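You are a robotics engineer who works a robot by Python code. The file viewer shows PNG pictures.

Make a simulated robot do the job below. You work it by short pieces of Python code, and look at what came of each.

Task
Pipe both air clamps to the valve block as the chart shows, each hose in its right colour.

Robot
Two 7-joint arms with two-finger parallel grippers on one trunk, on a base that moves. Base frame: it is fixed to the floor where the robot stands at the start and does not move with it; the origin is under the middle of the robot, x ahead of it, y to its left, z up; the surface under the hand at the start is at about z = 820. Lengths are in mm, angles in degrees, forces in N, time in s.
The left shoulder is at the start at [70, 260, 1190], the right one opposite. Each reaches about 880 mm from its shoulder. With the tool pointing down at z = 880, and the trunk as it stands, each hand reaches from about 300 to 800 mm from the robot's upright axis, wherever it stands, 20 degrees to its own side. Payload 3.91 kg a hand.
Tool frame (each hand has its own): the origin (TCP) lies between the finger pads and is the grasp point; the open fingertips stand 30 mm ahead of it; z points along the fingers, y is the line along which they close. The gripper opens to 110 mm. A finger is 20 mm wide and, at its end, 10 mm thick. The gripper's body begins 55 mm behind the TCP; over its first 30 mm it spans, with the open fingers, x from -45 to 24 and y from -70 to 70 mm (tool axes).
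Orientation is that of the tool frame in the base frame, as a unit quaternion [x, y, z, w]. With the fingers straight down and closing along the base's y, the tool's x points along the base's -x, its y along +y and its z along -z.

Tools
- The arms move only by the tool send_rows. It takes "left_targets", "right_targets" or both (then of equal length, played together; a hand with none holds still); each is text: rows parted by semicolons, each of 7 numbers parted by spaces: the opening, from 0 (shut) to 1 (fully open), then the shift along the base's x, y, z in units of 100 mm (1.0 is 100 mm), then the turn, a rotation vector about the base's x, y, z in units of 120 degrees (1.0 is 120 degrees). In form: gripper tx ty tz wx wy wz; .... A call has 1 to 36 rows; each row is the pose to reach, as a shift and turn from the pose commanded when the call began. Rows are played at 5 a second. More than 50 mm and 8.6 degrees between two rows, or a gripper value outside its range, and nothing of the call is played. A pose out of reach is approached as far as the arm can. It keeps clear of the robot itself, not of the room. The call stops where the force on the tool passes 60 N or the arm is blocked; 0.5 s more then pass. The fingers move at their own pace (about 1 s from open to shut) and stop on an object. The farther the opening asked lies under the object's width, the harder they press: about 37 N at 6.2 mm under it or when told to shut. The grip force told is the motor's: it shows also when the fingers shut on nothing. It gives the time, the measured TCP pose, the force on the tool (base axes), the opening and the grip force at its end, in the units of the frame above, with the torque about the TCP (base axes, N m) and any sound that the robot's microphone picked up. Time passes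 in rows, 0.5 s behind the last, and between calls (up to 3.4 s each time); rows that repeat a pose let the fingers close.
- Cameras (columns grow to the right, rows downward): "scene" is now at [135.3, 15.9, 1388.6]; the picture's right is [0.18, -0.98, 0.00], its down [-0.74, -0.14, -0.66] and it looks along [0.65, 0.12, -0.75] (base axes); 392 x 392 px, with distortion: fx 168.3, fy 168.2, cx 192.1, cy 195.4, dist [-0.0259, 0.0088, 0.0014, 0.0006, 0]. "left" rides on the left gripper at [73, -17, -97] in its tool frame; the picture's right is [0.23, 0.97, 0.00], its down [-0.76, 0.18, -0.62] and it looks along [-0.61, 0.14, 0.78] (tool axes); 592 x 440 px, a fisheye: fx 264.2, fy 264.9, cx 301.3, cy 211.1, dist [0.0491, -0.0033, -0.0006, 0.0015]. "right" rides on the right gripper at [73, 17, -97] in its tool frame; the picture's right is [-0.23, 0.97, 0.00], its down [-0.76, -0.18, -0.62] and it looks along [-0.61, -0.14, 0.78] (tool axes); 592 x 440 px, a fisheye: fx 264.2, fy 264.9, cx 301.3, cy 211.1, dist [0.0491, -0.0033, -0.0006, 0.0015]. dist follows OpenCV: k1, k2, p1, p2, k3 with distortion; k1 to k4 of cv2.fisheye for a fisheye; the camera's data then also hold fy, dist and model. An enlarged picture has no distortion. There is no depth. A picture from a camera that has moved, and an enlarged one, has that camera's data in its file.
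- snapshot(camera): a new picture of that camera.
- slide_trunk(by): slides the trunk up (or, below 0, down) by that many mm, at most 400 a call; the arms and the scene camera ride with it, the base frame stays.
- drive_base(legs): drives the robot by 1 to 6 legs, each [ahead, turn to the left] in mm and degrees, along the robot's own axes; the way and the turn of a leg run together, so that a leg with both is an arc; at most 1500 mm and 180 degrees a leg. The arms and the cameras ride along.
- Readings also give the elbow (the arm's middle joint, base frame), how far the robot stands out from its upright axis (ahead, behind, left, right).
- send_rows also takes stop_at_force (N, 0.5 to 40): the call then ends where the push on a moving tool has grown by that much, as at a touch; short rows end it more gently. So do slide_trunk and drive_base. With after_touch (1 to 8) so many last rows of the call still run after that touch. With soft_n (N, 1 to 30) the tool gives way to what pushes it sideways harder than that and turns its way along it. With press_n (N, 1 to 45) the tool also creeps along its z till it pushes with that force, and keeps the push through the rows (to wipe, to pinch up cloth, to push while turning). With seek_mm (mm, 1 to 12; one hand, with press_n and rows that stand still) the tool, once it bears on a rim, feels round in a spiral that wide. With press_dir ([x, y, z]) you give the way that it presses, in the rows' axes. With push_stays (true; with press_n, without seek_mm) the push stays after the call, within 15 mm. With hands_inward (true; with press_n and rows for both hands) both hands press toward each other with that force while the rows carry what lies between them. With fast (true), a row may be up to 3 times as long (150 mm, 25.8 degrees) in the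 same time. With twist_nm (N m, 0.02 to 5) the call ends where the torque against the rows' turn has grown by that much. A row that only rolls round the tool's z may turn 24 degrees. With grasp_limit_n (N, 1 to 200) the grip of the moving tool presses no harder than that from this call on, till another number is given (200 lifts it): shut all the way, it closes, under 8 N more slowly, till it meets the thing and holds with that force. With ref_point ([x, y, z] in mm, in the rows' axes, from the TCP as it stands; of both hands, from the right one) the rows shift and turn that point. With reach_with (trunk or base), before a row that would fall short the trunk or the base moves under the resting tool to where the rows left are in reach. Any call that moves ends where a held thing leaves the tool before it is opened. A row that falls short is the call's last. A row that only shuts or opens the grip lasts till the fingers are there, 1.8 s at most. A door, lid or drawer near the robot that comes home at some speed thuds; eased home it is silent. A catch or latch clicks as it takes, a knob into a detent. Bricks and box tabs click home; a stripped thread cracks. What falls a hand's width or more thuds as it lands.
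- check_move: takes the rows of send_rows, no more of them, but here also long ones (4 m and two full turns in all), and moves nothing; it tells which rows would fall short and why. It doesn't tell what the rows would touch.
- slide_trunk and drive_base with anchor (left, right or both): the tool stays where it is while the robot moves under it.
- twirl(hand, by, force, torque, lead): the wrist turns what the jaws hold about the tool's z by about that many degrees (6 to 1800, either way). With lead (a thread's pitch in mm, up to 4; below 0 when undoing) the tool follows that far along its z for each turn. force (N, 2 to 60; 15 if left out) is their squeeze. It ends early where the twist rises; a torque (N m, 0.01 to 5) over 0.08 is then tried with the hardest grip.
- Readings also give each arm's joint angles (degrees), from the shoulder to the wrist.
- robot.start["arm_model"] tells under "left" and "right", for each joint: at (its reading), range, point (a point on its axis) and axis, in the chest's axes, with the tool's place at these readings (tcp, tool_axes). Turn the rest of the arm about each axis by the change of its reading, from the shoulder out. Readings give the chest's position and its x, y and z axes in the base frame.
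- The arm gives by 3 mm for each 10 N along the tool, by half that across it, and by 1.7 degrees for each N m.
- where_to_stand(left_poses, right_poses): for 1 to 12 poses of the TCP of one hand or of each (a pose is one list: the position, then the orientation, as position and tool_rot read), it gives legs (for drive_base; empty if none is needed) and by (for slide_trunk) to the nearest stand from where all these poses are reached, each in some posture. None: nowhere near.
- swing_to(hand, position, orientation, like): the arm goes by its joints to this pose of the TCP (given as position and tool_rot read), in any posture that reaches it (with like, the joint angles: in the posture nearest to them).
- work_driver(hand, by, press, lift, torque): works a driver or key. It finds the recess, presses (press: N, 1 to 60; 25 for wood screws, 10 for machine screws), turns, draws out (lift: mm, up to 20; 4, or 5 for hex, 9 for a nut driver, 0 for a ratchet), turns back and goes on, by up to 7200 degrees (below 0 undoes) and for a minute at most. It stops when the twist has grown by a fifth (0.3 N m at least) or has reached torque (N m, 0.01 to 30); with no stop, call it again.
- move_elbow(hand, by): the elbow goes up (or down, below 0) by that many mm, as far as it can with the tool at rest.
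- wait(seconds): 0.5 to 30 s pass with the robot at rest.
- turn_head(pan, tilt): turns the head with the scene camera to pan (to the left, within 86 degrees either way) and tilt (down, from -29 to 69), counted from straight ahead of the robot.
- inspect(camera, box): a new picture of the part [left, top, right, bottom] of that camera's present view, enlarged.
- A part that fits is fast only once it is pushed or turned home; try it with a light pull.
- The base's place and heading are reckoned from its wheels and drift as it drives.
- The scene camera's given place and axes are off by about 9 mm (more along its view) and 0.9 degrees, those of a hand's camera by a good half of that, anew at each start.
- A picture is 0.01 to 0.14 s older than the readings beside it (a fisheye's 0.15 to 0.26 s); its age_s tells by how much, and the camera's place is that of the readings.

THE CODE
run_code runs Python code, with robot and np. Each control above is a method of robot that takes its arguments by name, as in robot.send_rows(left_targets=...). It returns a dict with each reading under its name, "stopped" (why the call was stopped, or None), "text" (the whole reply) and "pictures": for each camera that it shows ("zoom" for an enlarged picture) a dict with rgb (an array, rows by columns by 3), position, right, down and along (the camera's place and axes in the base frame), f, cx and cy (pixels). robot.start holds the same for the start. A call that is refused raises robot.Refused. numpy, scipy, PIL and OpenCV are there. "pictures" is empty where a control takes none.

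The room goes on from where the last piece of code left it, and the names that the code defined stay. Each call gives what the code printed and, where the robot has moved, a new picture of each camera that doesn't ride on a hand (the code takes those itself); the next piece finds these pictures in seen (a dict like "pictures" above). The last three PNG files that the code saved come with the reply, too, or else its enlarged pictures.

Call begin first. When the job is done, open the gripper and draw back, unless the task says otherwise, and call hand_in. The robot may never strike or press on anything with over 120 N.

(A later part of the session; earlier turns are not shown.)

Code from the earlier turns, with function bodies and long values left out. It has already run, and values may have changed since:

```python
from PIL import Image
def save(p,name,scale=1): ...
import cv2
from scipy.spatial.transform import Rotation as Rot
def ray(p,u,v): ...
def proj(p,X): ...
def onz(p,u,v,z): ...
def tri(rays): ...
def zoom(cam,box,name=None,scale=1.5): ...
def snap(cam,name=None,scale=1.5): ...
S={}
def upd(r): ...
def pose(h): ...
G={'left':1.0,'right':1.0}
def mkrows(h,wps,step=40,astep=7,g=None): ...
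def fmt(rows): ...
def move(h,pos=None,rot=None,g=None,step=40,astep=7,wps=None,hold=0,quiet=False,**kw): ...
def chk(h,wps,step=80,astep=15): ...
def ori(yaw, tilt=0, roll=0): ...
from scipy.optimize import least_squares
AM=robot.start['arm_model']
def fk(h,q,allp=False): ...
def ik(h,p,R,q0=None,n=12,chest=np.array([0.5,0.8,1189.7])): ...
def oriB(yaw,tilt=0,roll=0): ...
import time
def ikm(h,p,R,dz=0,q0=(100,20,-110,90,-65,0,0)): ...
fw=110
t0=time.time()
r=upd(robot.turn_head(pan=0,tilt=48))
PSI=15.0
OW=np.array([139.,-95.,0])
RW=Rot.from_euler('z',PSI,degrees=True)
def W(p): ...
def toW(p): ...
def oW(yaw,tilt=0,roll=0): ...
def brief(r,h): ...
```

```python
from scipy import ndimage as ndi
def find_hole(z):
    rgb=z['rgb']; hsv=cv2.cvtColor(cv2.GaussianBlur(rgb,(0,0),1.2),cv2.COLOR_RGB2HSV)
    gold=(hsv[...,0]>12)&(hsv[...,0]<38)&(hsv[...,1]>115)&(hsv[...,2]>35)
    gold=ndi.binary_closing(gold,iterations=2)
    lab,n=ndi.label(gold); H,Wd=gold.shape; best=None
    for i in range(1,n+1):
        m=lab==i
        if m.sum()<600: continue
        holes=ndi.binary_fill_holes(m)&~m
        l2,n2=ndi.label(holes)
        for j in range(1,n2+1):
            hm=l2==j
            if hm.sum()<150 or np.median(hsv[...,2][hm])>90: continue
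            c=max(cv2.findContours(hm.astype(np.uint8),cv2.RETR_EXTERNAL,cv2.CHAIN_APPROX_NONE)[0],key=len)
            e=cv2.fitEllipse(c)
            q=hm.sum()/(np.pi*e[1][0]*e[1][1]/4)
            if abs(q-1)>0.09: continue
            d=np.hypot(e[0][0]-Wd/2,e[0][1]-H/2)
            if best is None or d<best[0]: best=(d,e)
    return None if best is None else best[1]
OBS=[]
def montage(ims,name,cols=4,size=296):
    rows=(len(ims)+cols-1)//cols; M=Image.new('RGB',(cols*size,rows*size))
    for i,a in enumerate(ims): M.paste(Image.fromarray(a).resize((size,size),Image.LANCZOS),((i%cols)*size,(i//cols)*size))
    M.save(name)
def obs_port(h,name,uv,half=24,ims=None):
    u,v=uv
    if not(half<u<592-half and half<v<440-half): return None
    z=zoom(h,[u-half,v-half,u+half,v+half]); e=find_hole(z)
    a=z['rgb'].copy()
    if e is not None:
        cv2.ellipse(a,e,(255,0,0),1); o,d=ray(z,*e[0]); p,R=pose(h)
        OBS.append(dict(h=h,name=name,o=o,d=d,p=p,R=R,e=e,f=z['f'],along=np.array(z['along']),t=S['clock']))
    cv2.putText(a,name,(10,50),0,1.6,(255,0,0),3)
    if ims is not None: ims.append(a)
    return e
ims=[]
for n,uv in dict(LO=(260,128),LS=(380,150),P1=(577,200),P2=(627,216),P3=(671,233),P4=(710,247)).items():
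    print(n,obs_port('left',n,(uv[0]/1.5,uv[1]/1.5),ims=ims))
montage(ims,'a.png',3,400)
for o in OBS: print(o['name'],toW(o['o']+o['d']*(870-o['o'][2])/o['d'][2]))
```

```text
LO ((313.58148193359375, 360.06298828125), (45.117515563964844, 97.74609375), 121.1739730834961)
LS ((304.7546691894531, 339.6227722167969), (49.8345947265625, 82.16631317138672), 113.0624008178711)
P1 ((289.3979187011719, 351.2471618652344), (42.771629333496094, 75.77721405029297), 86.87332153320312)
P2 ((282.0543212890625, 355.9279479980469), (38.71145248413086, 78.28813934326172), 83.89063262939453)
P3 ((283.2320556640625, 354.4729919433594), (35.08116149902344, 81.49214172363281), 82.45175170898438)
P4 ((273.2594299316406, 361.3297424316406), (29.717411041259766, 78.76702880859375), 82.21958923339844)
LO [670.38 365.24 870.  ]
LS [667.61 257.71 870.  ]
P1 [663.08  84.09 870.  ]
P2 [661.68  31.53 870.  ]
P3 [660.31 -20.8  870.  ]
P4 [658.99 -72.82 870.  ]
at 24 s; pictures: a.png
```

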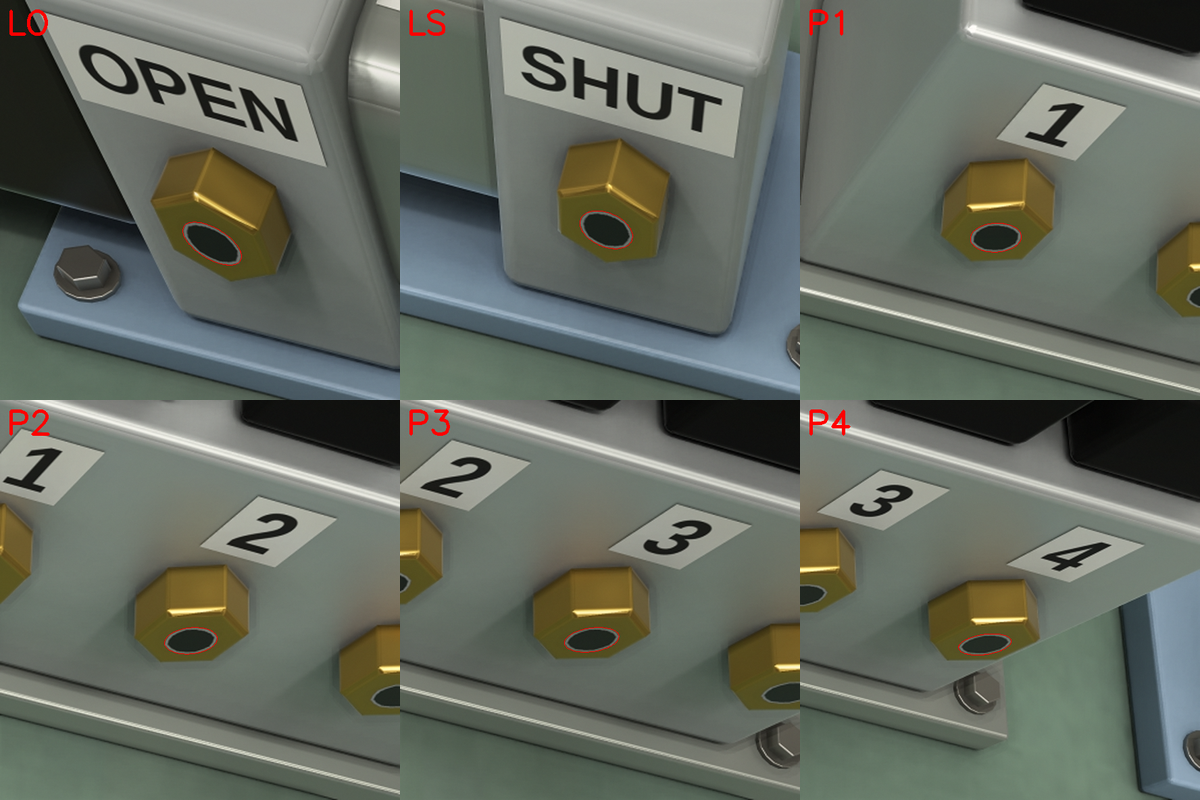

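```python
PORT={o['name']:o['o']+o['d']*(870-o['o'][2])/o['d'][2] for o in OBS}
PORT['RS']=W([655,-247,870]); PORT['RO']=W([652,-353,870])
def survey(h,names=None,tag=None,maxd=520):
    robot.wait(seconds=0.5); upd(robot.wait(seconds=0.5))
    p=snap(h,tag); ims=[]; got=[]
    for n in names or PORT:
        X=PORT[n]; D=np.linalg.norm(X-p['position'])
        if D>maxd or (X-p['position'])@p['along']<0.3*D: continue
        uv=proj(p,X)[0]; half=int(np.clip(26*264/D,20,45))
        e=obs_port(h,n,uv,half,ims)
        if e is not None: got.append(n)
    print('got',got); return ims
allims=[]
for pos,o in [([540,300,960],(0,60)),([530,80,960],(0,60)),([560,130,1060],(-25,50))]:
    chk('left',[(W(pos),oW(*o))])
    move('left',W(pos),oW(*o)); allims+=survey('left',tag='b.png')
montage(allims,'a.png',6,220)
```

```text
every row is in reach
left t 25.2 W [539.2 299.6 960.1] yaw,roll,tilt [-0.1  0.4 60.2] Fw [ 0.9  0.2 -0.5] T [0.05 0.04 0.02] open 109.9 gf 0.1 J [  89   57 -110  133  -35  -68  -46] elb [ 299.  566. 1177.] 
got ['LO', 'LS', 'P1', 'P2', 'P3', 'P4']
every row is in reach
left t 28.5 W [529.1  78.6 960.9] yaw,roll,tilt [-0.  -0.  59.9] Fw [-0.2 -0.1  0. ] T [-0.04  0.02  0.01] open 109.9 gf 0.1 J [ 113  -20 -140  124  -83  -48   67] elb [ 400.  116. 1307.] 
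got ['LO', 'LS', 'P1', 'P2', 'P3', 'P4', 'RS']
every row is in reach
left t 31.6 W [ 558.   132.9 1059.5] yaw,roll,tilt [-24.5  -0.1  50.1] Fw [ 0.6  0.  -0.4] T [ 0.02 -0.01  0.  ] open 109.9 gf 0.1 J [ 119   31 -118  128  -46  -34  -26] elb [ 372.  436. 1338.] 
got ['P1', 'P2']
at 33 s; pictures: scene, b.png, a.png
```

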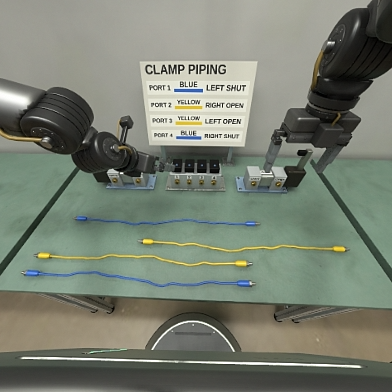

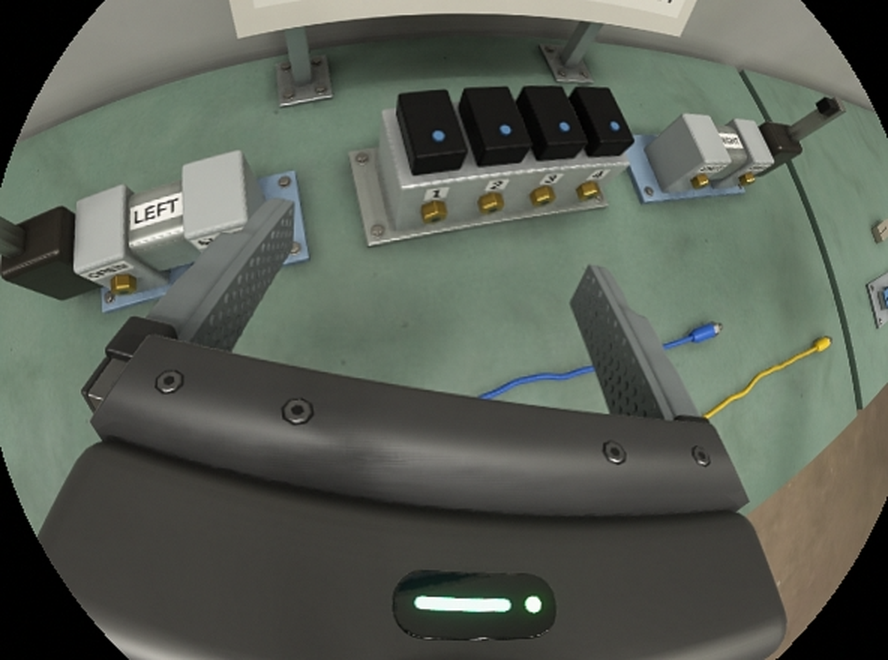

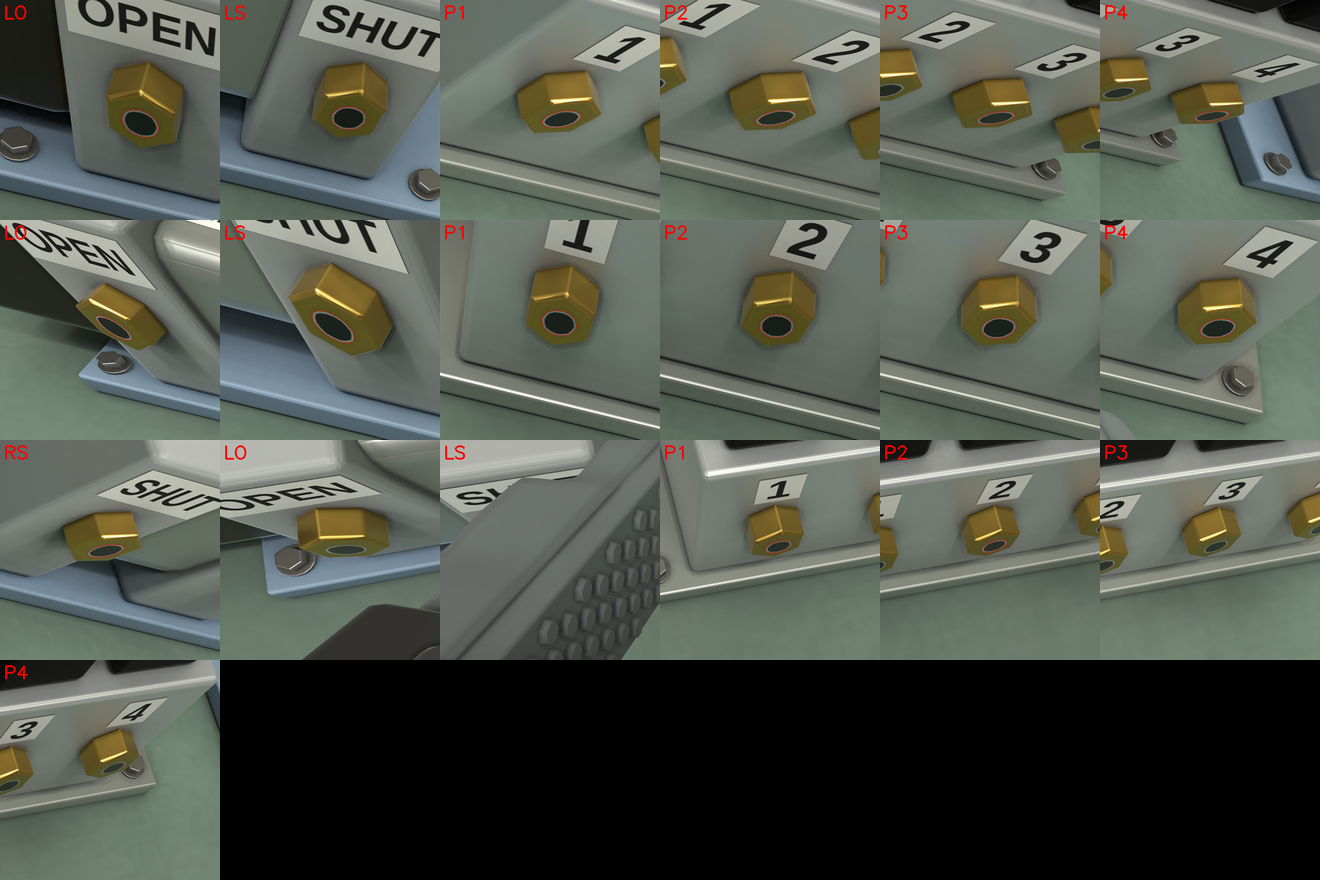

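```python
def rz(a): return Rot.from_euler('z',a,degrees=True)
allims=[]
for pos,R in [([540,150,970],oW(-10,55)*rz(50)),([540,170,970],oW(0,55)*rz(-45)),([550,230,960],oW(25,50)),([540,40,950],oW(-35,60)),([570,150,950],oW(0,38))]:
    c=chk('left',[(W(pos),R)])
    if 'every row' not in c['text']: continue
    move('left',W(pos),R); allims+=survey('left',tag='b.png')
montage(allims,'a.png',7,190)
```

```text
every row is in reach
left t 34.5 W [540.  148.8 972.6] yaw,roll,tilt [-45.   38.8  42.2] Fw [ 0.5 -0.4  0.2] T [ 0.01 -0.   -0.02] open 109.9 gf 0.1 J [ 109   17 -127  131  -63  -59  -39] elb [ 422.  348. 1296.] 
got ['LS', 'P1', 'P2', 'P3']
every row is in reach
left t 39.0 W [540.9 170.  968.8] yaw,roll,tilt [ 30.2 -35.5  45.2] Fw [0.3 0.3 1. ] T [ 0.01  0.02 -0.02] open 109.9 gf 0.1 J [ 113    5 -136  131  -75  -55   87] elb [ 423.  273. 1318.] 
got ['LS', 'P1', 'P2', 'P3', 'P4']
every row is in reach
left t 42.3 W [551.2 228.1 960.8] yaw,roll,tilt [24.7  0.1 49.9] Fw [1.1 0.  0.2] T [-0.01 -0.02  0.  ] open 109.9 gf 0.0 J [ 114    4 -139  123  -77  -35   56] elb [ 422.  269. 1325.] 
got ['LO', 'LS', 'P1', 'P2', 'P3', 'P4']
every row is in reach
left t 45.6 W [539.2  41.  948.4] yaw,roll,tilt [-34.7   0.2  59.8] Fw [-0.9  0.1 -0.6] T [0.01 0.01 0.01] open 109.9 gf 0.0 J [  93   26 -120  123  -10  -56  -66] elb [ 422.  406. 1195.] 
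got ['P2', 'P3', 'P4', 'RS']
every row is in reach
left t 48.3 W [569.7 149.9 948.7] yaw,roll,tilt [ 0.1 -0.3 38.5] Fw [-0.3 -0.4 -0.3] T [ 0.02  0.01 -0.01] open 109.9 gf 0.0 J [ 109   16 -123  117  -62  -34    7] elb [ 423.  347. 1299.] 
got ['LS', 'P1', 'P2', 'P3']
at 49 s; pictures: scene, b.png, a.png
```

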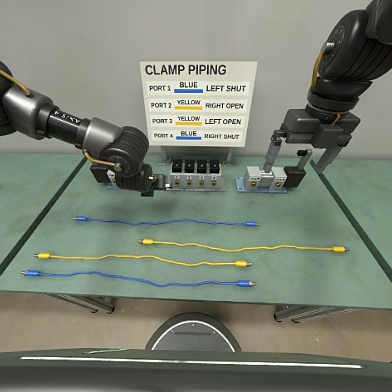

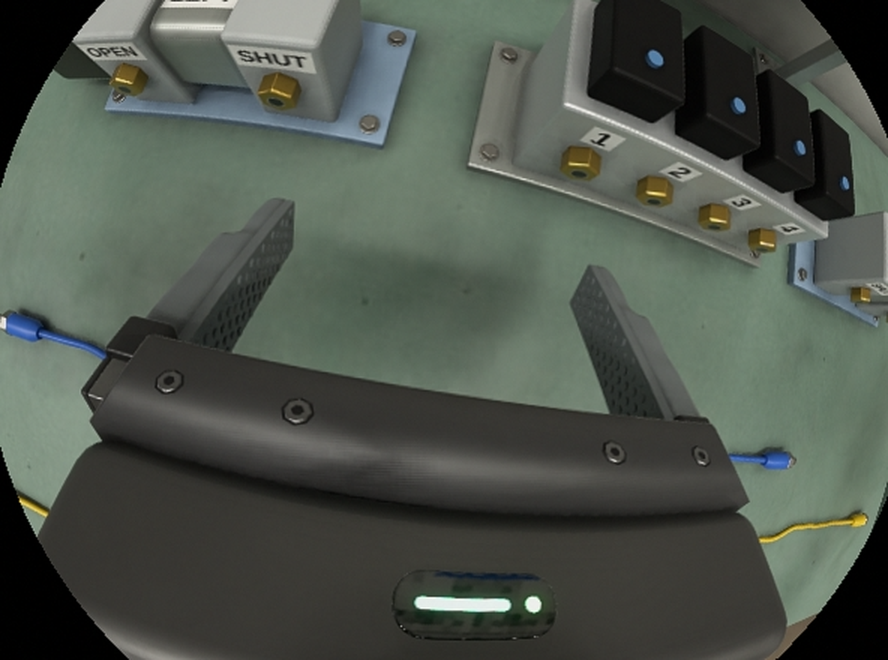

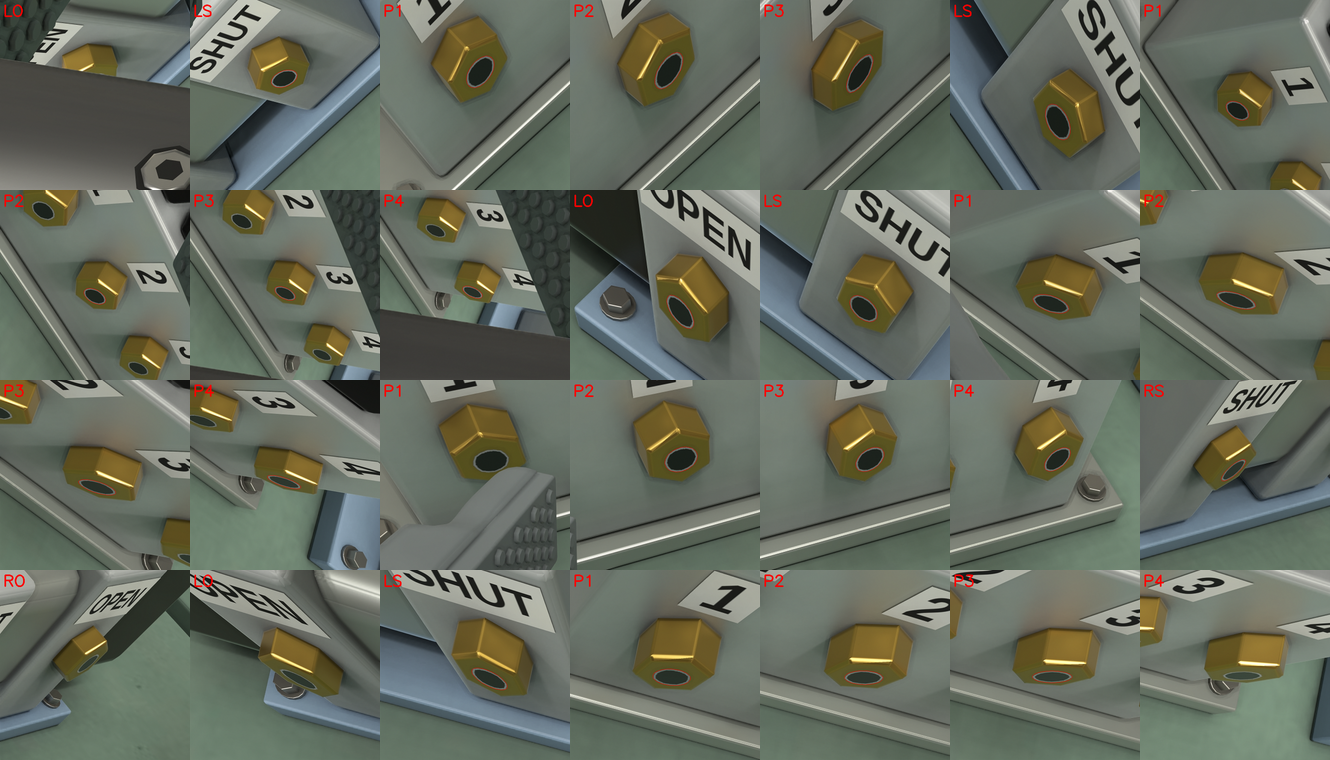

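```python
move('left',W([470,330,1060]),oW(0,20))
allims=[]
for pos,R in [([520,-200,1020],oW(0,52)),([540,-300,960],oW(0,60)),([535,-80,960],oW(0,58)),([540,-150,970],oW(10,55)*rz(-50)),([540,-170,970],oW(0,55)*rz(45))]:
    c=chk('right',[(W(pos),R)])
    if 'every row' not in c['text']: continue
    move('right',W(pos),R); allims+=survey('right',tag='b.png')
montage(allims,'a.png',7,190)
```

```text
left t 51.7 W [ 468.6  331.4 1059.3] yaw,roll,tilt [-0.   0.1 20.2] Fw [-0.1 -0.1 -0.3] T [-0.02 -0.01  0.  ] open 109.9 gf 0.1 J [ 133   50 -122  132  -70    1  -13] elb [ 271.  536. 1359.] 
every row is in reach
right t 54.1 W [ 520.  -200.8 1017.9] yaw,roll,tilt [-0.1  0.1 52.2] Fw [0.6 0.8 0.3] T [-0.01 -0.02  0.01] open 110.0 gf 0.1 J [ 121   15 -132  140  -75  -49   37] elb [ 407. -333. 1366.] 
got ['P1', 'P2', 'P3', 'P4', 'RS', 'RO']
every row is in reach
right t 56.4 W [ 537.7 -301.3  960.7] yaw,roll,tilt [-0.3 -0.1 59.7] Fw [ 1.2 -0.3  0.5] T [-0.03  0.01 -0.01] open 110.0 gf 0.1 J [  89   57 -107  134  -43  -69  -39] elb [ 302. -560. 1176.] 
got ['P2', 'P3', 'P4', 'RS', 'RO']
every row is in reach
right t 59.5 W [537.1 -82.7 959.4] yaw,roll,tilt [-0.1 -0.2 58. ] Fw [-0.4 -0.1  0.3] T [-0.01  0.02  0.04] open 110.0 gf 0.1 J [ 114  -16 -139  124  -79  -47   60] elb [ 408. -134. 1308.] 
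got ['LS', 'P1', 'P2', 'P3', 'P4', 'RS', 'RO']
every row is in reach
right t 62.9 W [ 539.8 -149.6  971.6] yaw,roll,tilt [ 44.2 -38.8  42.5] Fw [-0.3  0.3 -0.4] T [-0.01 -0.02  0.02] open 110.0 gf 0.2 J [ 110   17 -128  132  -65  -59  -36] elb [ 424. -346. 1298.] 
got ['P3', 'P4', 'RS']
every row is in reach
right t 67.4 W [ 541.8 -166.2  970.8] yaw,roll,tilt [-29.6  35.   45.6] Fw [0.  0.  0.2] T [-0.02  0.01 -0.01] open 110.0 gf 0.0 J [ 113    4 -137  131  -76  -55   89] elb [ 432. -263. 1318.] 
got ['P1', 'P2', 'P3', 'P4', 'RS']
at 68 s; pictures: scene, b.png, a.png
```

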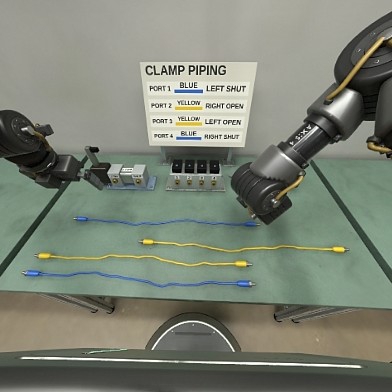

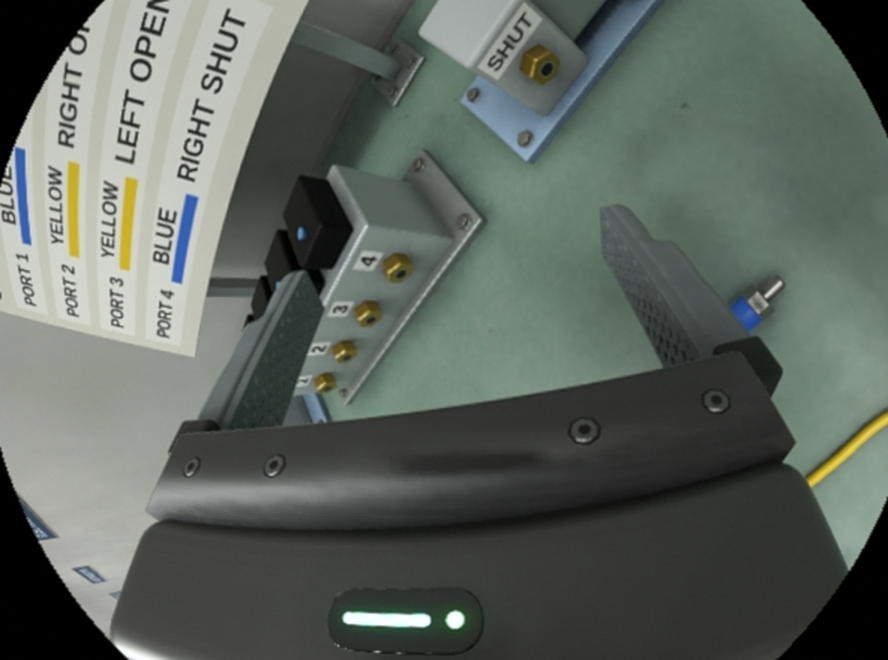

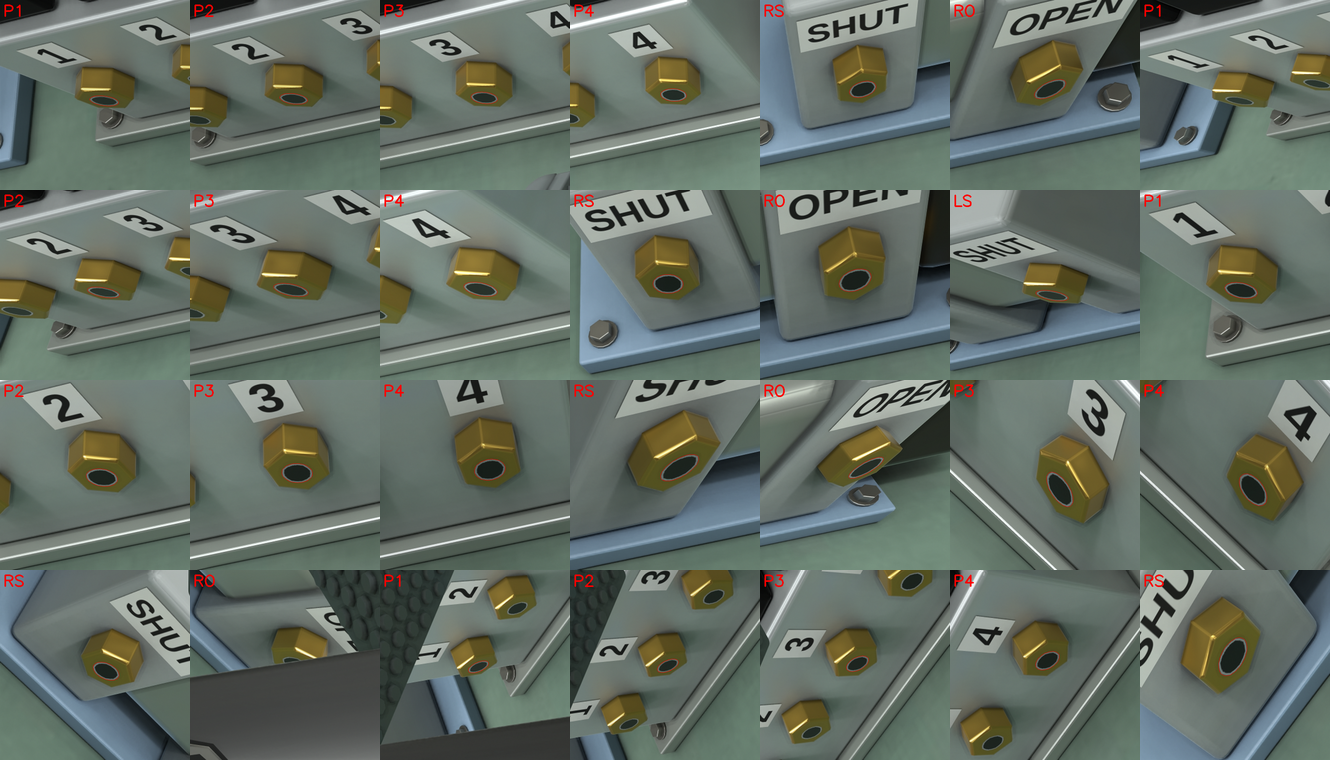

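```python
allims=[]
for pos,R in [([550,-230,960],oW(-25,50)),([540,-40,950],oW(35,60)),([570,-150,950],oW(0,38)),([540,-330,970],oW(20,55))]:
    c=chk('right',[(W(pos),R)])
    if 'every row' not in c['text']: continue
    move('right',W(pos),R); allims+=survey('right',tag='b.png')
move('right',W([470,-330,1060]),oW(0,20))
CAM0={'left':np.array([73,-17,-97.]),'right':np.array([73,17,-97.])}
def corr(h,o,d,R,c):
    # c: rotvec(3, rad) and shift(3) in tool axes
    return o+R.apply(c[3:]), R.apply(Rot.from_rotvec(c[:3]).apply(R.inv().apply(d)))
def bundle(obs,hands=('left','right')):
    names=sorted({o['name'] for o in obs})
    x0=np.r_[np.zeros(12),np.concatenate([PORT[n] for n in names])]
    def f(x):
        res=[]
        for o in obs:
            c=x[:6] if o['h']=='left' else x[6:12]
            oo,dd=corr(o['h'],o['o'],o['d'],o['R'],c); i=12+3*names.index(o['name'])
            res.append(np.cross(x[i:i+3]-oo,dd))
        return np.r_[np.concatenate(res),x[[0,1,2,6,7,8]]*20,x[[3,4,5,9,10,11]]*0.06]
    s=least_squares(f,x0,loss='soft_l1',f_scale=0.7)
    r=np.linalg.norm(s.fun[:3*len(obs)].reshape(-1,3),axis=1)
    return s.x[:6],s.x[6:12],{n:s.x[12+3*i:15+3*i] for i,n in enumerate(names)},r
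for hs in (['left'],['right'],['left','right']):
    ob=[o for o in OBS if o['h'] in hs]
    cl,cr,P,res=bundle(ob)
    print(hs,np.degrees(cl[:3]),cl[3:],np.degrees(cr[:3]),cr[3:],'rms',np.sqrt((res**2).mean()),'max',res.max())
    for n in P: print('   ',n,toW(P[n]),sum(o['name']==n for o in ob))
```

```text
every row is in reach
right t 70.1 W [ 550.7 -232.   959.1] yaw,roll,tilt [-25.4  -0.2  50.1] Fw [ 0.1 -0.2  0.2] T [-0.03 -0.02  0.02] open 110.0 gf 0.0 J [ 115    4 -140  124  -78  -35   57] elb [ 427. -265. 1328.] 
got ['P2', 'P3', 'P4', 'RS', 'RO']
every row is in reach
right t 73.5 W [537.  -38.8 951.4] yaw,roll,tilt [35.1  0.1 60.1] Fw [-0.4 -0.4 -0.5] T [ 0.    0.01 -0.03] open 110.0 gf 0.1 J [  94   27 -121  124   -8  -56  -67] elb [ 423. -404. 1199.] 
got ['LS', 'P1', 'P2', 'P3']
every row is in reach
right t 76.3 W [ 570.8 -151.   951.5] yaw,roll,tilt [-0.   0.1 38.2] Fw [ 1.  -0.2 -0.3] T [-0.02 -0.    0.02] open 110.0 gf 0.0 J [ 110   17 -124  117  -62  -33    8] elb [ 428. -342. 1301.] 
got ['P4', 'RS']
every row is in reach
right t 79.0 W [ 541.1 -332.4  967.2] yaw,roll,tilt [19.7 -0.1 54.6] Fw [ 0.2 -1.   0.3] T [ 0.01 -0.   -0.01] open 110.0 gf 0.1 J [  99   72 -118  128  -18  -34  -78] elb [ 219. -611. 1195.] 
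got ['P4', 'RS', 'RO']
right t 81.6 W [ 469.4 -327.7 1059.7] yaw,roll,tilt [ 0.2  0.2 20.2] Fw [0.  0.8 0.3] T [ 0.01 -0.02  0.  ] open 110.0 gf 0.1 J [ 130   52 -118  132  -73    1  -12] elb [ 279. -539. 1344.] 
['left'] [-0.94  0.25 -1.14] [-4.35 -0.25 -0.9 ] [-0.  0.  0.] [ 0. -0.  0.] rms 1.0074769547821427 max 2.7630398898324287
    LO [663.43 351.84 872.38] 4
    LS [660.09 247.12 875.04] 7
    P1 [656.26  78.19 877.89] 8
    P2 [655.4   26.38 878.27] 9
    P3 [654.13 -24.76 879.25] 8
    P4 [652.13 -74.94 880.81] 6
    RS [ 651.94 -249.29  878.83] 2
['right'] [0. 0. 0.] [0. 0. 0.] [-0.04 -0.51  0.21] [ 0.64 -0.39  3.21] rms 0.7217538480689512 max 1.2023646299912183
    LS [669.26 261.85 865.83] 2
    P1 [659.66  77.75 873.94] 4
    P2 [659.26  26.1  873.26] 6
    P3 [658.29 -26.14 873.37] 7
    P4 [657.49 -78.03 873.24] 8
    RO [ 651.35 -352.62  875.46] 5
    RS [ 653.85 -248.82  874.29] 8
['left', 'right'] [-0.62  0.14 -0.91] [-3.87  1.65  0.1 ] [ 0.12 -0.59  0.24] [1.55 0.16 1.5 ] rms 1.0448833486581406 max 3.0750868950968786
    LO [663.06 351.39 873.63] 4
    LS [660.5  247.02 875.15] 9
    P1 [657.73  77.73 876.02] 12
    P2 [657.07  25.56 875.91] 15
    P3 [656.3  -26.47 875.96] 15
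    P4 [655.51 -78.47 876.04] 14
    RO [ 650.93 -352.7   876.1 ] 5
    RS [ 652.67 -248.7   876.29] 10
at 82 s; pictures: scene, b.png
```

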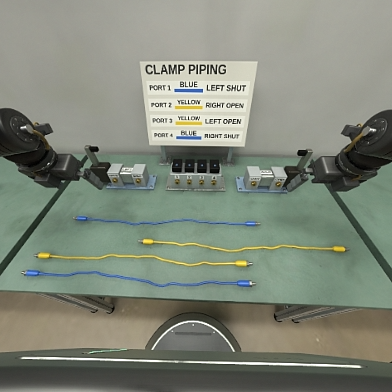

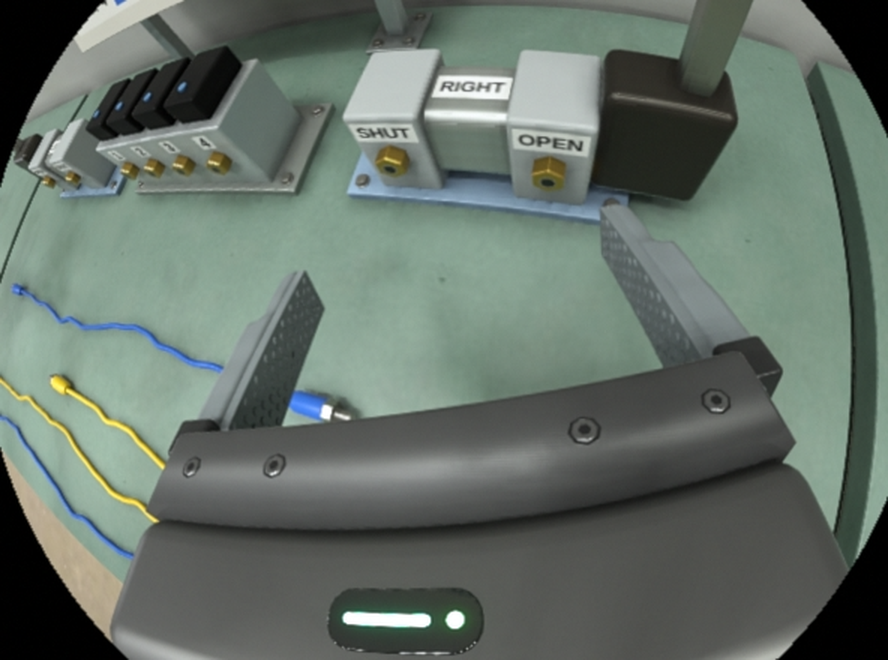

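```python
def bundle2(obs,sp=0.8,sr=0.18,fscale=False):
    names=sorted({o['name'] for o in obs}); views=sorted({(o['h'],tuple(o['p'])) for o in obs})
    nv=len(views); N=len(names)
    vi=np.array([views.index((o['h'],tuple(o['p']))) for o in obs]); ni=np.array([names.index(o['name']) for o in obs]); hi=np.array([o['h']=='right' for o in obs]).astype(int)
    Rm=Rot.concatenate([o['R'] for o in obs]); pp=np.array([o['p'] for o in obs])
    ot=Rm.inv().apply(np.array([o['o'] for o in obs])-pp); dt=Rm.inv().apply(np.array([o['d'] for o in obs]))
    ax=np.array([[-0.607,0.142,0.782],[-0.607,-0.142,0.782]])[hi]
    x0=np.r_[np.zeros(14),np.concatenate([PORT[n] for n in names]),np.zeros(6*nv)]
    def f(x):
        c=x[:12].reshape(2,6)[hi]; fs=x[12:14][hi]; X=x[14:14+3*N].reshape(-1,3)[ni]; v=x[14+3*N:].reshape(-1,6)
        d=dt+fs[:,None]*(dt-ax*(dt*ax).sum(1)[:,None]); d/=np.linalg.norm(d,axis=1)[:,None]
        R2=Rot.from_rotvec(v[vi,:3])*Rm
        oo=pp+v[vi,3:]+R2.apply(ot+c[:,3:]); dd=R2.apply(Rot.from_rotvec(c[:,:3]).apply(d))
        return np.r_[np.cross(X-oo,dd).ravel()/0.2,x[[0,1,2,6,7,8]]/np.radians(0.5),x[[3,4,5,9,10,11]]/3.5,x[12:14]/(0.01 if fscale else 1e-5),v[:,:3].ravel()/np.radians(sr),v[:,3:].ravel()/sp]
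    s=least_squares(f,x0,x_scale='jac')
    r=np.linalg.norm(s.fun[:3*len(obs)].reshape(-1,3),axis=1)*0.2
    v=s.x[14+3*N:].reshape(-1,6); sd=np.sqrt(np.diag(np.linalg.inv(s.jac.T@s.jac)))
    print('cost',2*s.cost,'rms',np.sqrt((r**2).mean()),'max',r.max(),'fs',s.x[12:14]*100,'view rms',np.degrees(v[:,:3].std(0)),v[:,3:].std(0))
    print('L',np.degrees(s.x[:3]),s.x[3:6],'R',np.degrees(s.x[6:9]),s.x[9:12],'sd',np.degrees(sd[:3]),sd[3:6])
    P={n:s.x[14+3*i:17+3*i] for i,n in enumerate(names)}
    for i,n in enumerate(names): print('   ',n,toW(P[n]),sd[14+3*i:17+3*i])
    return s.x[:6],s.x[6:12],P,s.x[12:14],views,v
b1=bundle2(OBS); b2=bundle2(OBS,fscale=True)
for vw,v in zip(b2[4],b2[5]): print(vw[0],toW(vw[1]).round(0),np.degrees(v[:3]),v[3:])
for o in OBS[:12]:
    D=np.linalg.norm(b2[2][o['name']]-o['o']); print(o['name'],o['e'][1][1]/o['f']*D)
```

```text
cost 38.37015070211205 rms 0.03977305879174103 max 0.12510697877662977 fs [-0. -0.] view rms [0.05 0.06 0.05] [0.48 0.72 0.42]
L [-0.41 -0.   -0.64] [-2.5   3.03 -0.41] R [ 0.16 -0.23  0.25] [-0.48  0.87  1.78] sd [0.14 0.16 0.12] [0.9  0.84 0.96]
    LO [662.61 351.01 875.43] [1.21 1.25 1.39]
    LS [661.01 247.3  875.35] [0.99 0.81 1.06]
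    P1 [658.38  77.2  875.18] [0.79 0.57 0.84]
    P2 [657.49  25.11 875.21] [0.75 0.56 0.81]
    P3 [656.63 -26.97 875.22] [0.74 0.56 0.8 ]
    P4 [655.74 -79.05 875.25] [0.74 0.57 0.81]
    RO [ 651.01 -353.03  875.54] [1.12 0.8  1.23]
    RS [ 652.85 -249.14  875.37] [0.88 0.68 0.97]
cost 37.95889437272405 rms 0.04026105008826129 max 0.12843325630250055 fs [-0.28 -0.16] view rms [0.05 0.06 0.05] [0.47 0.71 0.42]
L [-0.42 -0.01 -0.65] [-2.07  2.87 -0.85] R [ 0.18 -0.23  0.26] [-0.28  0.97  1.55] sd [0.15 0.16 0.12] [1.18 0.89 1.26]
    LO [662.6  350.93 875.43] [1.21 1.26 1.4 ]
    LS [661.01 247.26 875.33] [1.   0.81 1.06]
    P1 [658.37  77.19 875.17] [0.79 0.58 0.84]
    P2 [657.48  25.11 875.21] [0.76 0.56 0.81]
    P3 [656.62 -26.96 875.22] [0.74 0.56 0.8 ]
    P4 [655.74 -79.03 875.23] [0.74 0.57 0.81]
    RO [ 651.04 -352.98  875.48] [1.12 0.81 1.23]
    RS [ 652.87 -249.09  875.32] [0.88 0.68 0.98]
left [ 500.  202. 1019.] [-0.08 -0.12 -0.14] [ 1.17 -1.95  0.05]
left [540. 298. 960.] [-0.03 -0.03 -0.  ] [ 0.36  0.09 -0.04]
left [551. 228. 961.] [ 0.06 -0.04  0.09] [-0.62  1.14  0.83]
left [541. 170. 968.] [-0.01  0.08 -0.01] [-0.4   0.38 -0.51]
left [540. 149. 973.] [0.05 0.01 0.01] [-0.55  0.3   0.4 ]
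left [529.  79. 961.] [-0.01  0.11  0.02] [-0.24 -0.56 -0.75]
left [ 558.  133. 1059.] [-0.04 -0.05 -0.  ] [ 0.19 -0.18  0.15]
left [539.  40. 950.] [-0.04  0.04  0.05] [-0.71  0.9  -0.17]
left [570. 149. 949.] [ 0.01  0.01 -0.05] [ 0.54 -0.06 -0.49]
right [537. -38. 951.] [0.07 0.02 0.05] [-0.5   1.01  0.11]
right [537. -83. 959.] [-0.07  0.02 -0.04] [ 0.33 -0.8  -0.43]
right [ 520. -201. 1018.] [-0.01  0.06  0.04] [-0.09 -0.16 -0.34]
right [ 540. -151.  971.] [-0.07 -0.05 -0.  ] [ 0.25 -0.28  0.14]
right [ 542. -166.  971.] [ 0.1   0.01 -0.05] [ 0.21  0.27 -0.12]
right [ 571. -151.  951.] [-0.03 -0.05 -0.05] [-0.06 -0.48  0.77]
right [ 551. -232.  959.] [ 0.07 -0.03 -0.03] [0.12 0.66 0.26]
right [ 537. -298.  961.] [-0.02 -0.07  0.02] [ 0.33 -0.11  0.42]
right [ 541. -333.  969.] [-0.04  0.05  0.05] [-0.33 -0.19 -0.27]
LO 16.339620588136782
LS 12.177566187840037
P1 12.153151319118951
P2 13.384548287165753
P3 14.993958286610539
P4 16.925971120636614
LO 12.365572880681555
LS 11.216479971173161
P1 16.658477075377736
P2 19.234912362780616
P3 22.17995245718316
P4 25.541389947135652
at 82 s; pictures: none, as the robot has not moved
```

```python
CAL={'left':b1[0],'right':b1[1]}; PORT=dict(b1[2])
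PSI=14.05; RW=Rot.from_euler('z',PSI,degrees=True)
for n in PORT: print(n,toW(PORT[n]))
# dead-reckoned pose estimate, filtered with the noisy readings
EST={}
def reading(h): return np.array(S[h+'_position'],float),Rot.from_quat(S[h+'_tool_rot'])
def reset(h): EST[h]=[*reading(h),1]
reset('left');reset('right')
def pose(h): return EST[h][0].copy(),EST[h][1]
def move(h,pos=None,rot=None,g=None,step=40,astep=7,wps=None,hold=0,quiet=False,filt=True,**kw):
    if g is not None: G[h]=g
    rows=mkrows(h,wps or [(pos,rot)],step,astep)
    rows+= [rows[-1]]*hold
    assert len(rows)<=36,len(rows)
    p0,R0=pose(h); l=np.array(rows[-1]); pp=p0+100*l[1:4]; Rp=Rot.from_rotvec(np.radians(l[4:]*120))*R0
    r=upd(robot.send_rows(**{h+'_targets':fmt(rows)},**kw))
    pm,Rm=reading(h); dev=pm-pp; dr=(Rm*Rp.inv()).as_rotvec()
    if r['stopped'] or any(k in kw for k in('press_n','soft_n')) or (filt and (np.linalg.norm(dev)>4 or np.degrees(np.linalg.norm(dr))>1.2)): reset(h)
    elif not filt: EST[h]=[pp,Rp,EST[h][2]]
    else:
        n=min(EST[h][2]+1,5); EST[h]=[pp+dev/n,Rot.from_rotvec(dr/n)*Rp,n]
    if not quiet or r['stopped']: brief(r,h); print('     read-pred',RW.inv().apply(dev).round(1),np.degrees(dr).round(2))
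    return r
def cpic(h,p):
    # corrected camera, moved from the reading to the filtered pose
    if h=='scene': return p
    pm,Rm=reading(h); pe,Re=pose(h); c=CAL[h]; q=dict(p)
    q['position']=pe+Re.apply(Rm.inv().apply(np.array(p['position'])-pm)+c[3:])
    M=Re*Rot.from_rotvec(c[:3])*Rm.inv()
    for k in('right','down','along'): q[k]=M.apply(np.array(p[k]))
    q['tp']=pe;q['tR']=Re
    return q
def csnap(h,name=None,scale=1.5): return cpic(h,snap(h,name,scale))
def czoom(h,X,mm=45,name=None,scale=1.5):
    p=csnap(h); uv=proj(p,X)[0]; D=np.linalg.norm(X-p['position']); half=max(mm*p['f']/D,12)
    Hh,Ww=p['rgb'].shape[:2]
    u=np.clip(uv[0],half,Ww-half); v=np.clip(uv[1],half,Hh-half)
    return cpic(h,zoom(h,[u-half,v-half,u+half,v+half],name,scale))
sc=snap('scene')
for n,uv in dict(B1L=(80,219),B1R=(250,224),Y1L=(148,241),Y1R=(338,249),Y2L=(43,256),Y2R=(241,264),B2L=(33,273),B2R=(244,284)).items(): print(n,toW(onz(sc,*uv,831)))
move('right',W([500,-230,960]),oW(-90,20),g=0.5)
p=csnap('right','a.png')
```

```text
LO [656.7  361.94 875.43]
LS [656.81 258.23 875.35]
P1 [657.01  88.11 875.18]
P2 [656.98  36.01 875.21]
P3 [656.98 -16.08 875.22]
P4 [656.96 -68.17 875.25]
RO [ 656.78 -342.19  875.54]
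RS [ 656.89 -238.28  875.37]
B1L [502.03 460.83 831.  ]
B1R [ 495.69 -212.62  831.  ]
Y1L [415.12 168.87 831.  ]
Y1R [ 399.65 -502.49  831.  ]
Y2L [349.75 518.14 831.  ]
Y2R [ 341.2 -151.8  831. ]
B2L [294.67 516.3  831.  ]
B2R [ 280.94 -150.91  831.  ]
right t 84.8 W [ 501.  -229.5  959.6] yaw,roll,tilt [-90.  -0.  20.] Fw [ 0.2  0.4 -0.4] T [ 0.02  0.   -0.02] open 55.1 gf 0.1 J [ 116   15 -128  109  -74   14   86] elb [ 423. -324. 1334.] 
     read-pred [ 1.9  1.1 -0.9] [-0.02 -0.01 -0.02]
at 85 s; pictures: scene, a.png
```

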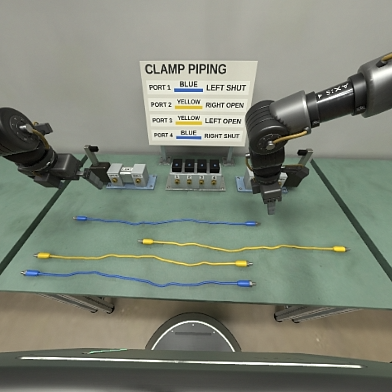

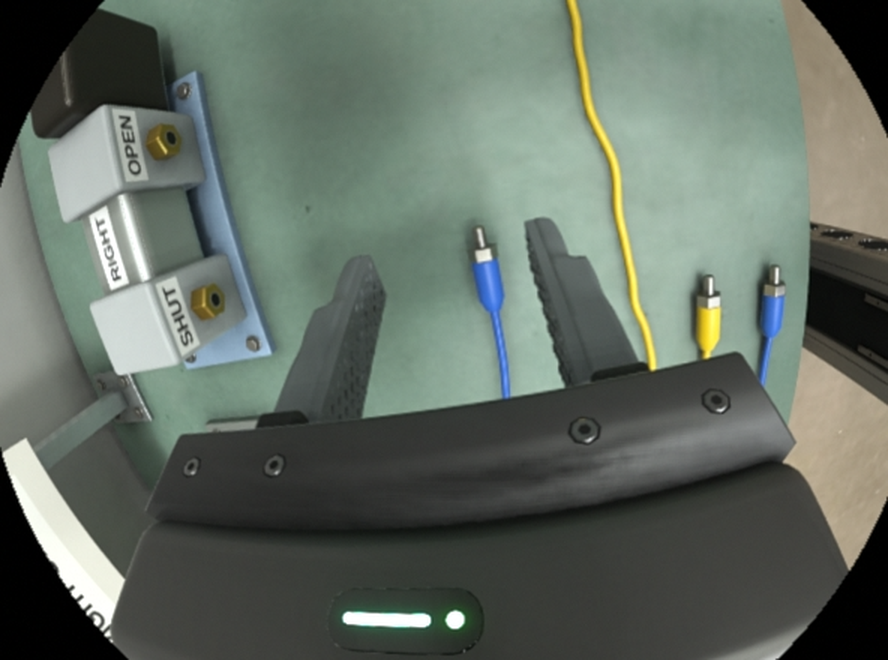

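```python
def virt(p,X,up,mm=45,size=900):
    """virtual pinhole picture looking straight at X"""
    o=np.array(p['position']); a=X-o; D=np.linalg.norm(a); a/=D
    dn=-(up-a*(up@a)); dn/=np.linalg.norm(dn); rt=np.cross(dn,a); f=size/2/mm*D
    uu,vv=np.meshgrid(np.arange(size),np.arange(size))
    P=o+a*D+((uu-size/2)[...,None]*rt+(vv-size/2)[...,None]*dn)*D/f
    m=proj(p,P.reshape(-1,3)).reshape(size,size,2).astype(np.float32)
    q=dict(rgb=cv2.remap(p['rgb'],m[...,0],m[...,1],cv2.INTER_CUBIC),position=o,right=rt,down=dn,along=a,f=f,cx=size/2,cy=size/2)
    for k in('tp','tR'):
        if k in p: q[k]=p[k]
    return q
X0=onz(p,486/1.5,270/1.5,831); print(toW(X0))
EX=RW.apply([1,0,0]);EY=RW.apply([0,1,0]);EZ=np.array([0,0,1.])
V=[]
for i,pos in enumerate([[495,-215,900],[440,-200,930],[545,-200,930]]):
    move('right',W(pos),oW(-90,20),g=1.0,hold=2)
    z=czoom('right',X0,55); v=virt(z,X0,EX,45); V.append(v); save(v,'abc'[i]+'.png')
```

```text
[ 492.53 -211.23  831.  ]
right t 85.9 W [ 495.4 -215.1  900.6] yaw,roll,tilt [-90.   0.  20.] Fw [-0.6 -1.2  1. ] T [ 0.   -0.02  0.  ] open 109.7 gf 0.1 J [ 108   13 -129  106  -72    8   89] elb [ 443. -311. 1288.] 
     read-pred [ 1.2 -0.4  1.8] [-0.01 -0.02 -0.11]
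right t 87.0 W [ 439.4 -200.3  930.2] yaw,roll,tilt [-90.   0.  20.] Fw [-0.1 -0.4 -0.1] T [ 0.03 -0.01  0.  ] open 109.7 gf 0.1 J [ 112   12 -125  121  -74    9  102] elb [ 432. -305. 1317.] 
     read-pred [-2.3 -1.4  1. ] [-0.01 -0.02 -0.11]
right t 88.3 W [ 545.2 -200.4  929.8] yaw,roll,tilt [-90.  -0.  20.] Fw [0.5 0.6 0.5] T [-0.01  0.    0.02] open 109.7 gf 0.1 J [ 110    9 -130   94  -73   15   79] elb [ 437. -285. 1302.] 
     read-pred [ 1.  -1.8 -0.8] [ 0.05  0.06 -0.2 ]
at 88 s; pictures: scene, a.png, b.png, c.png
```

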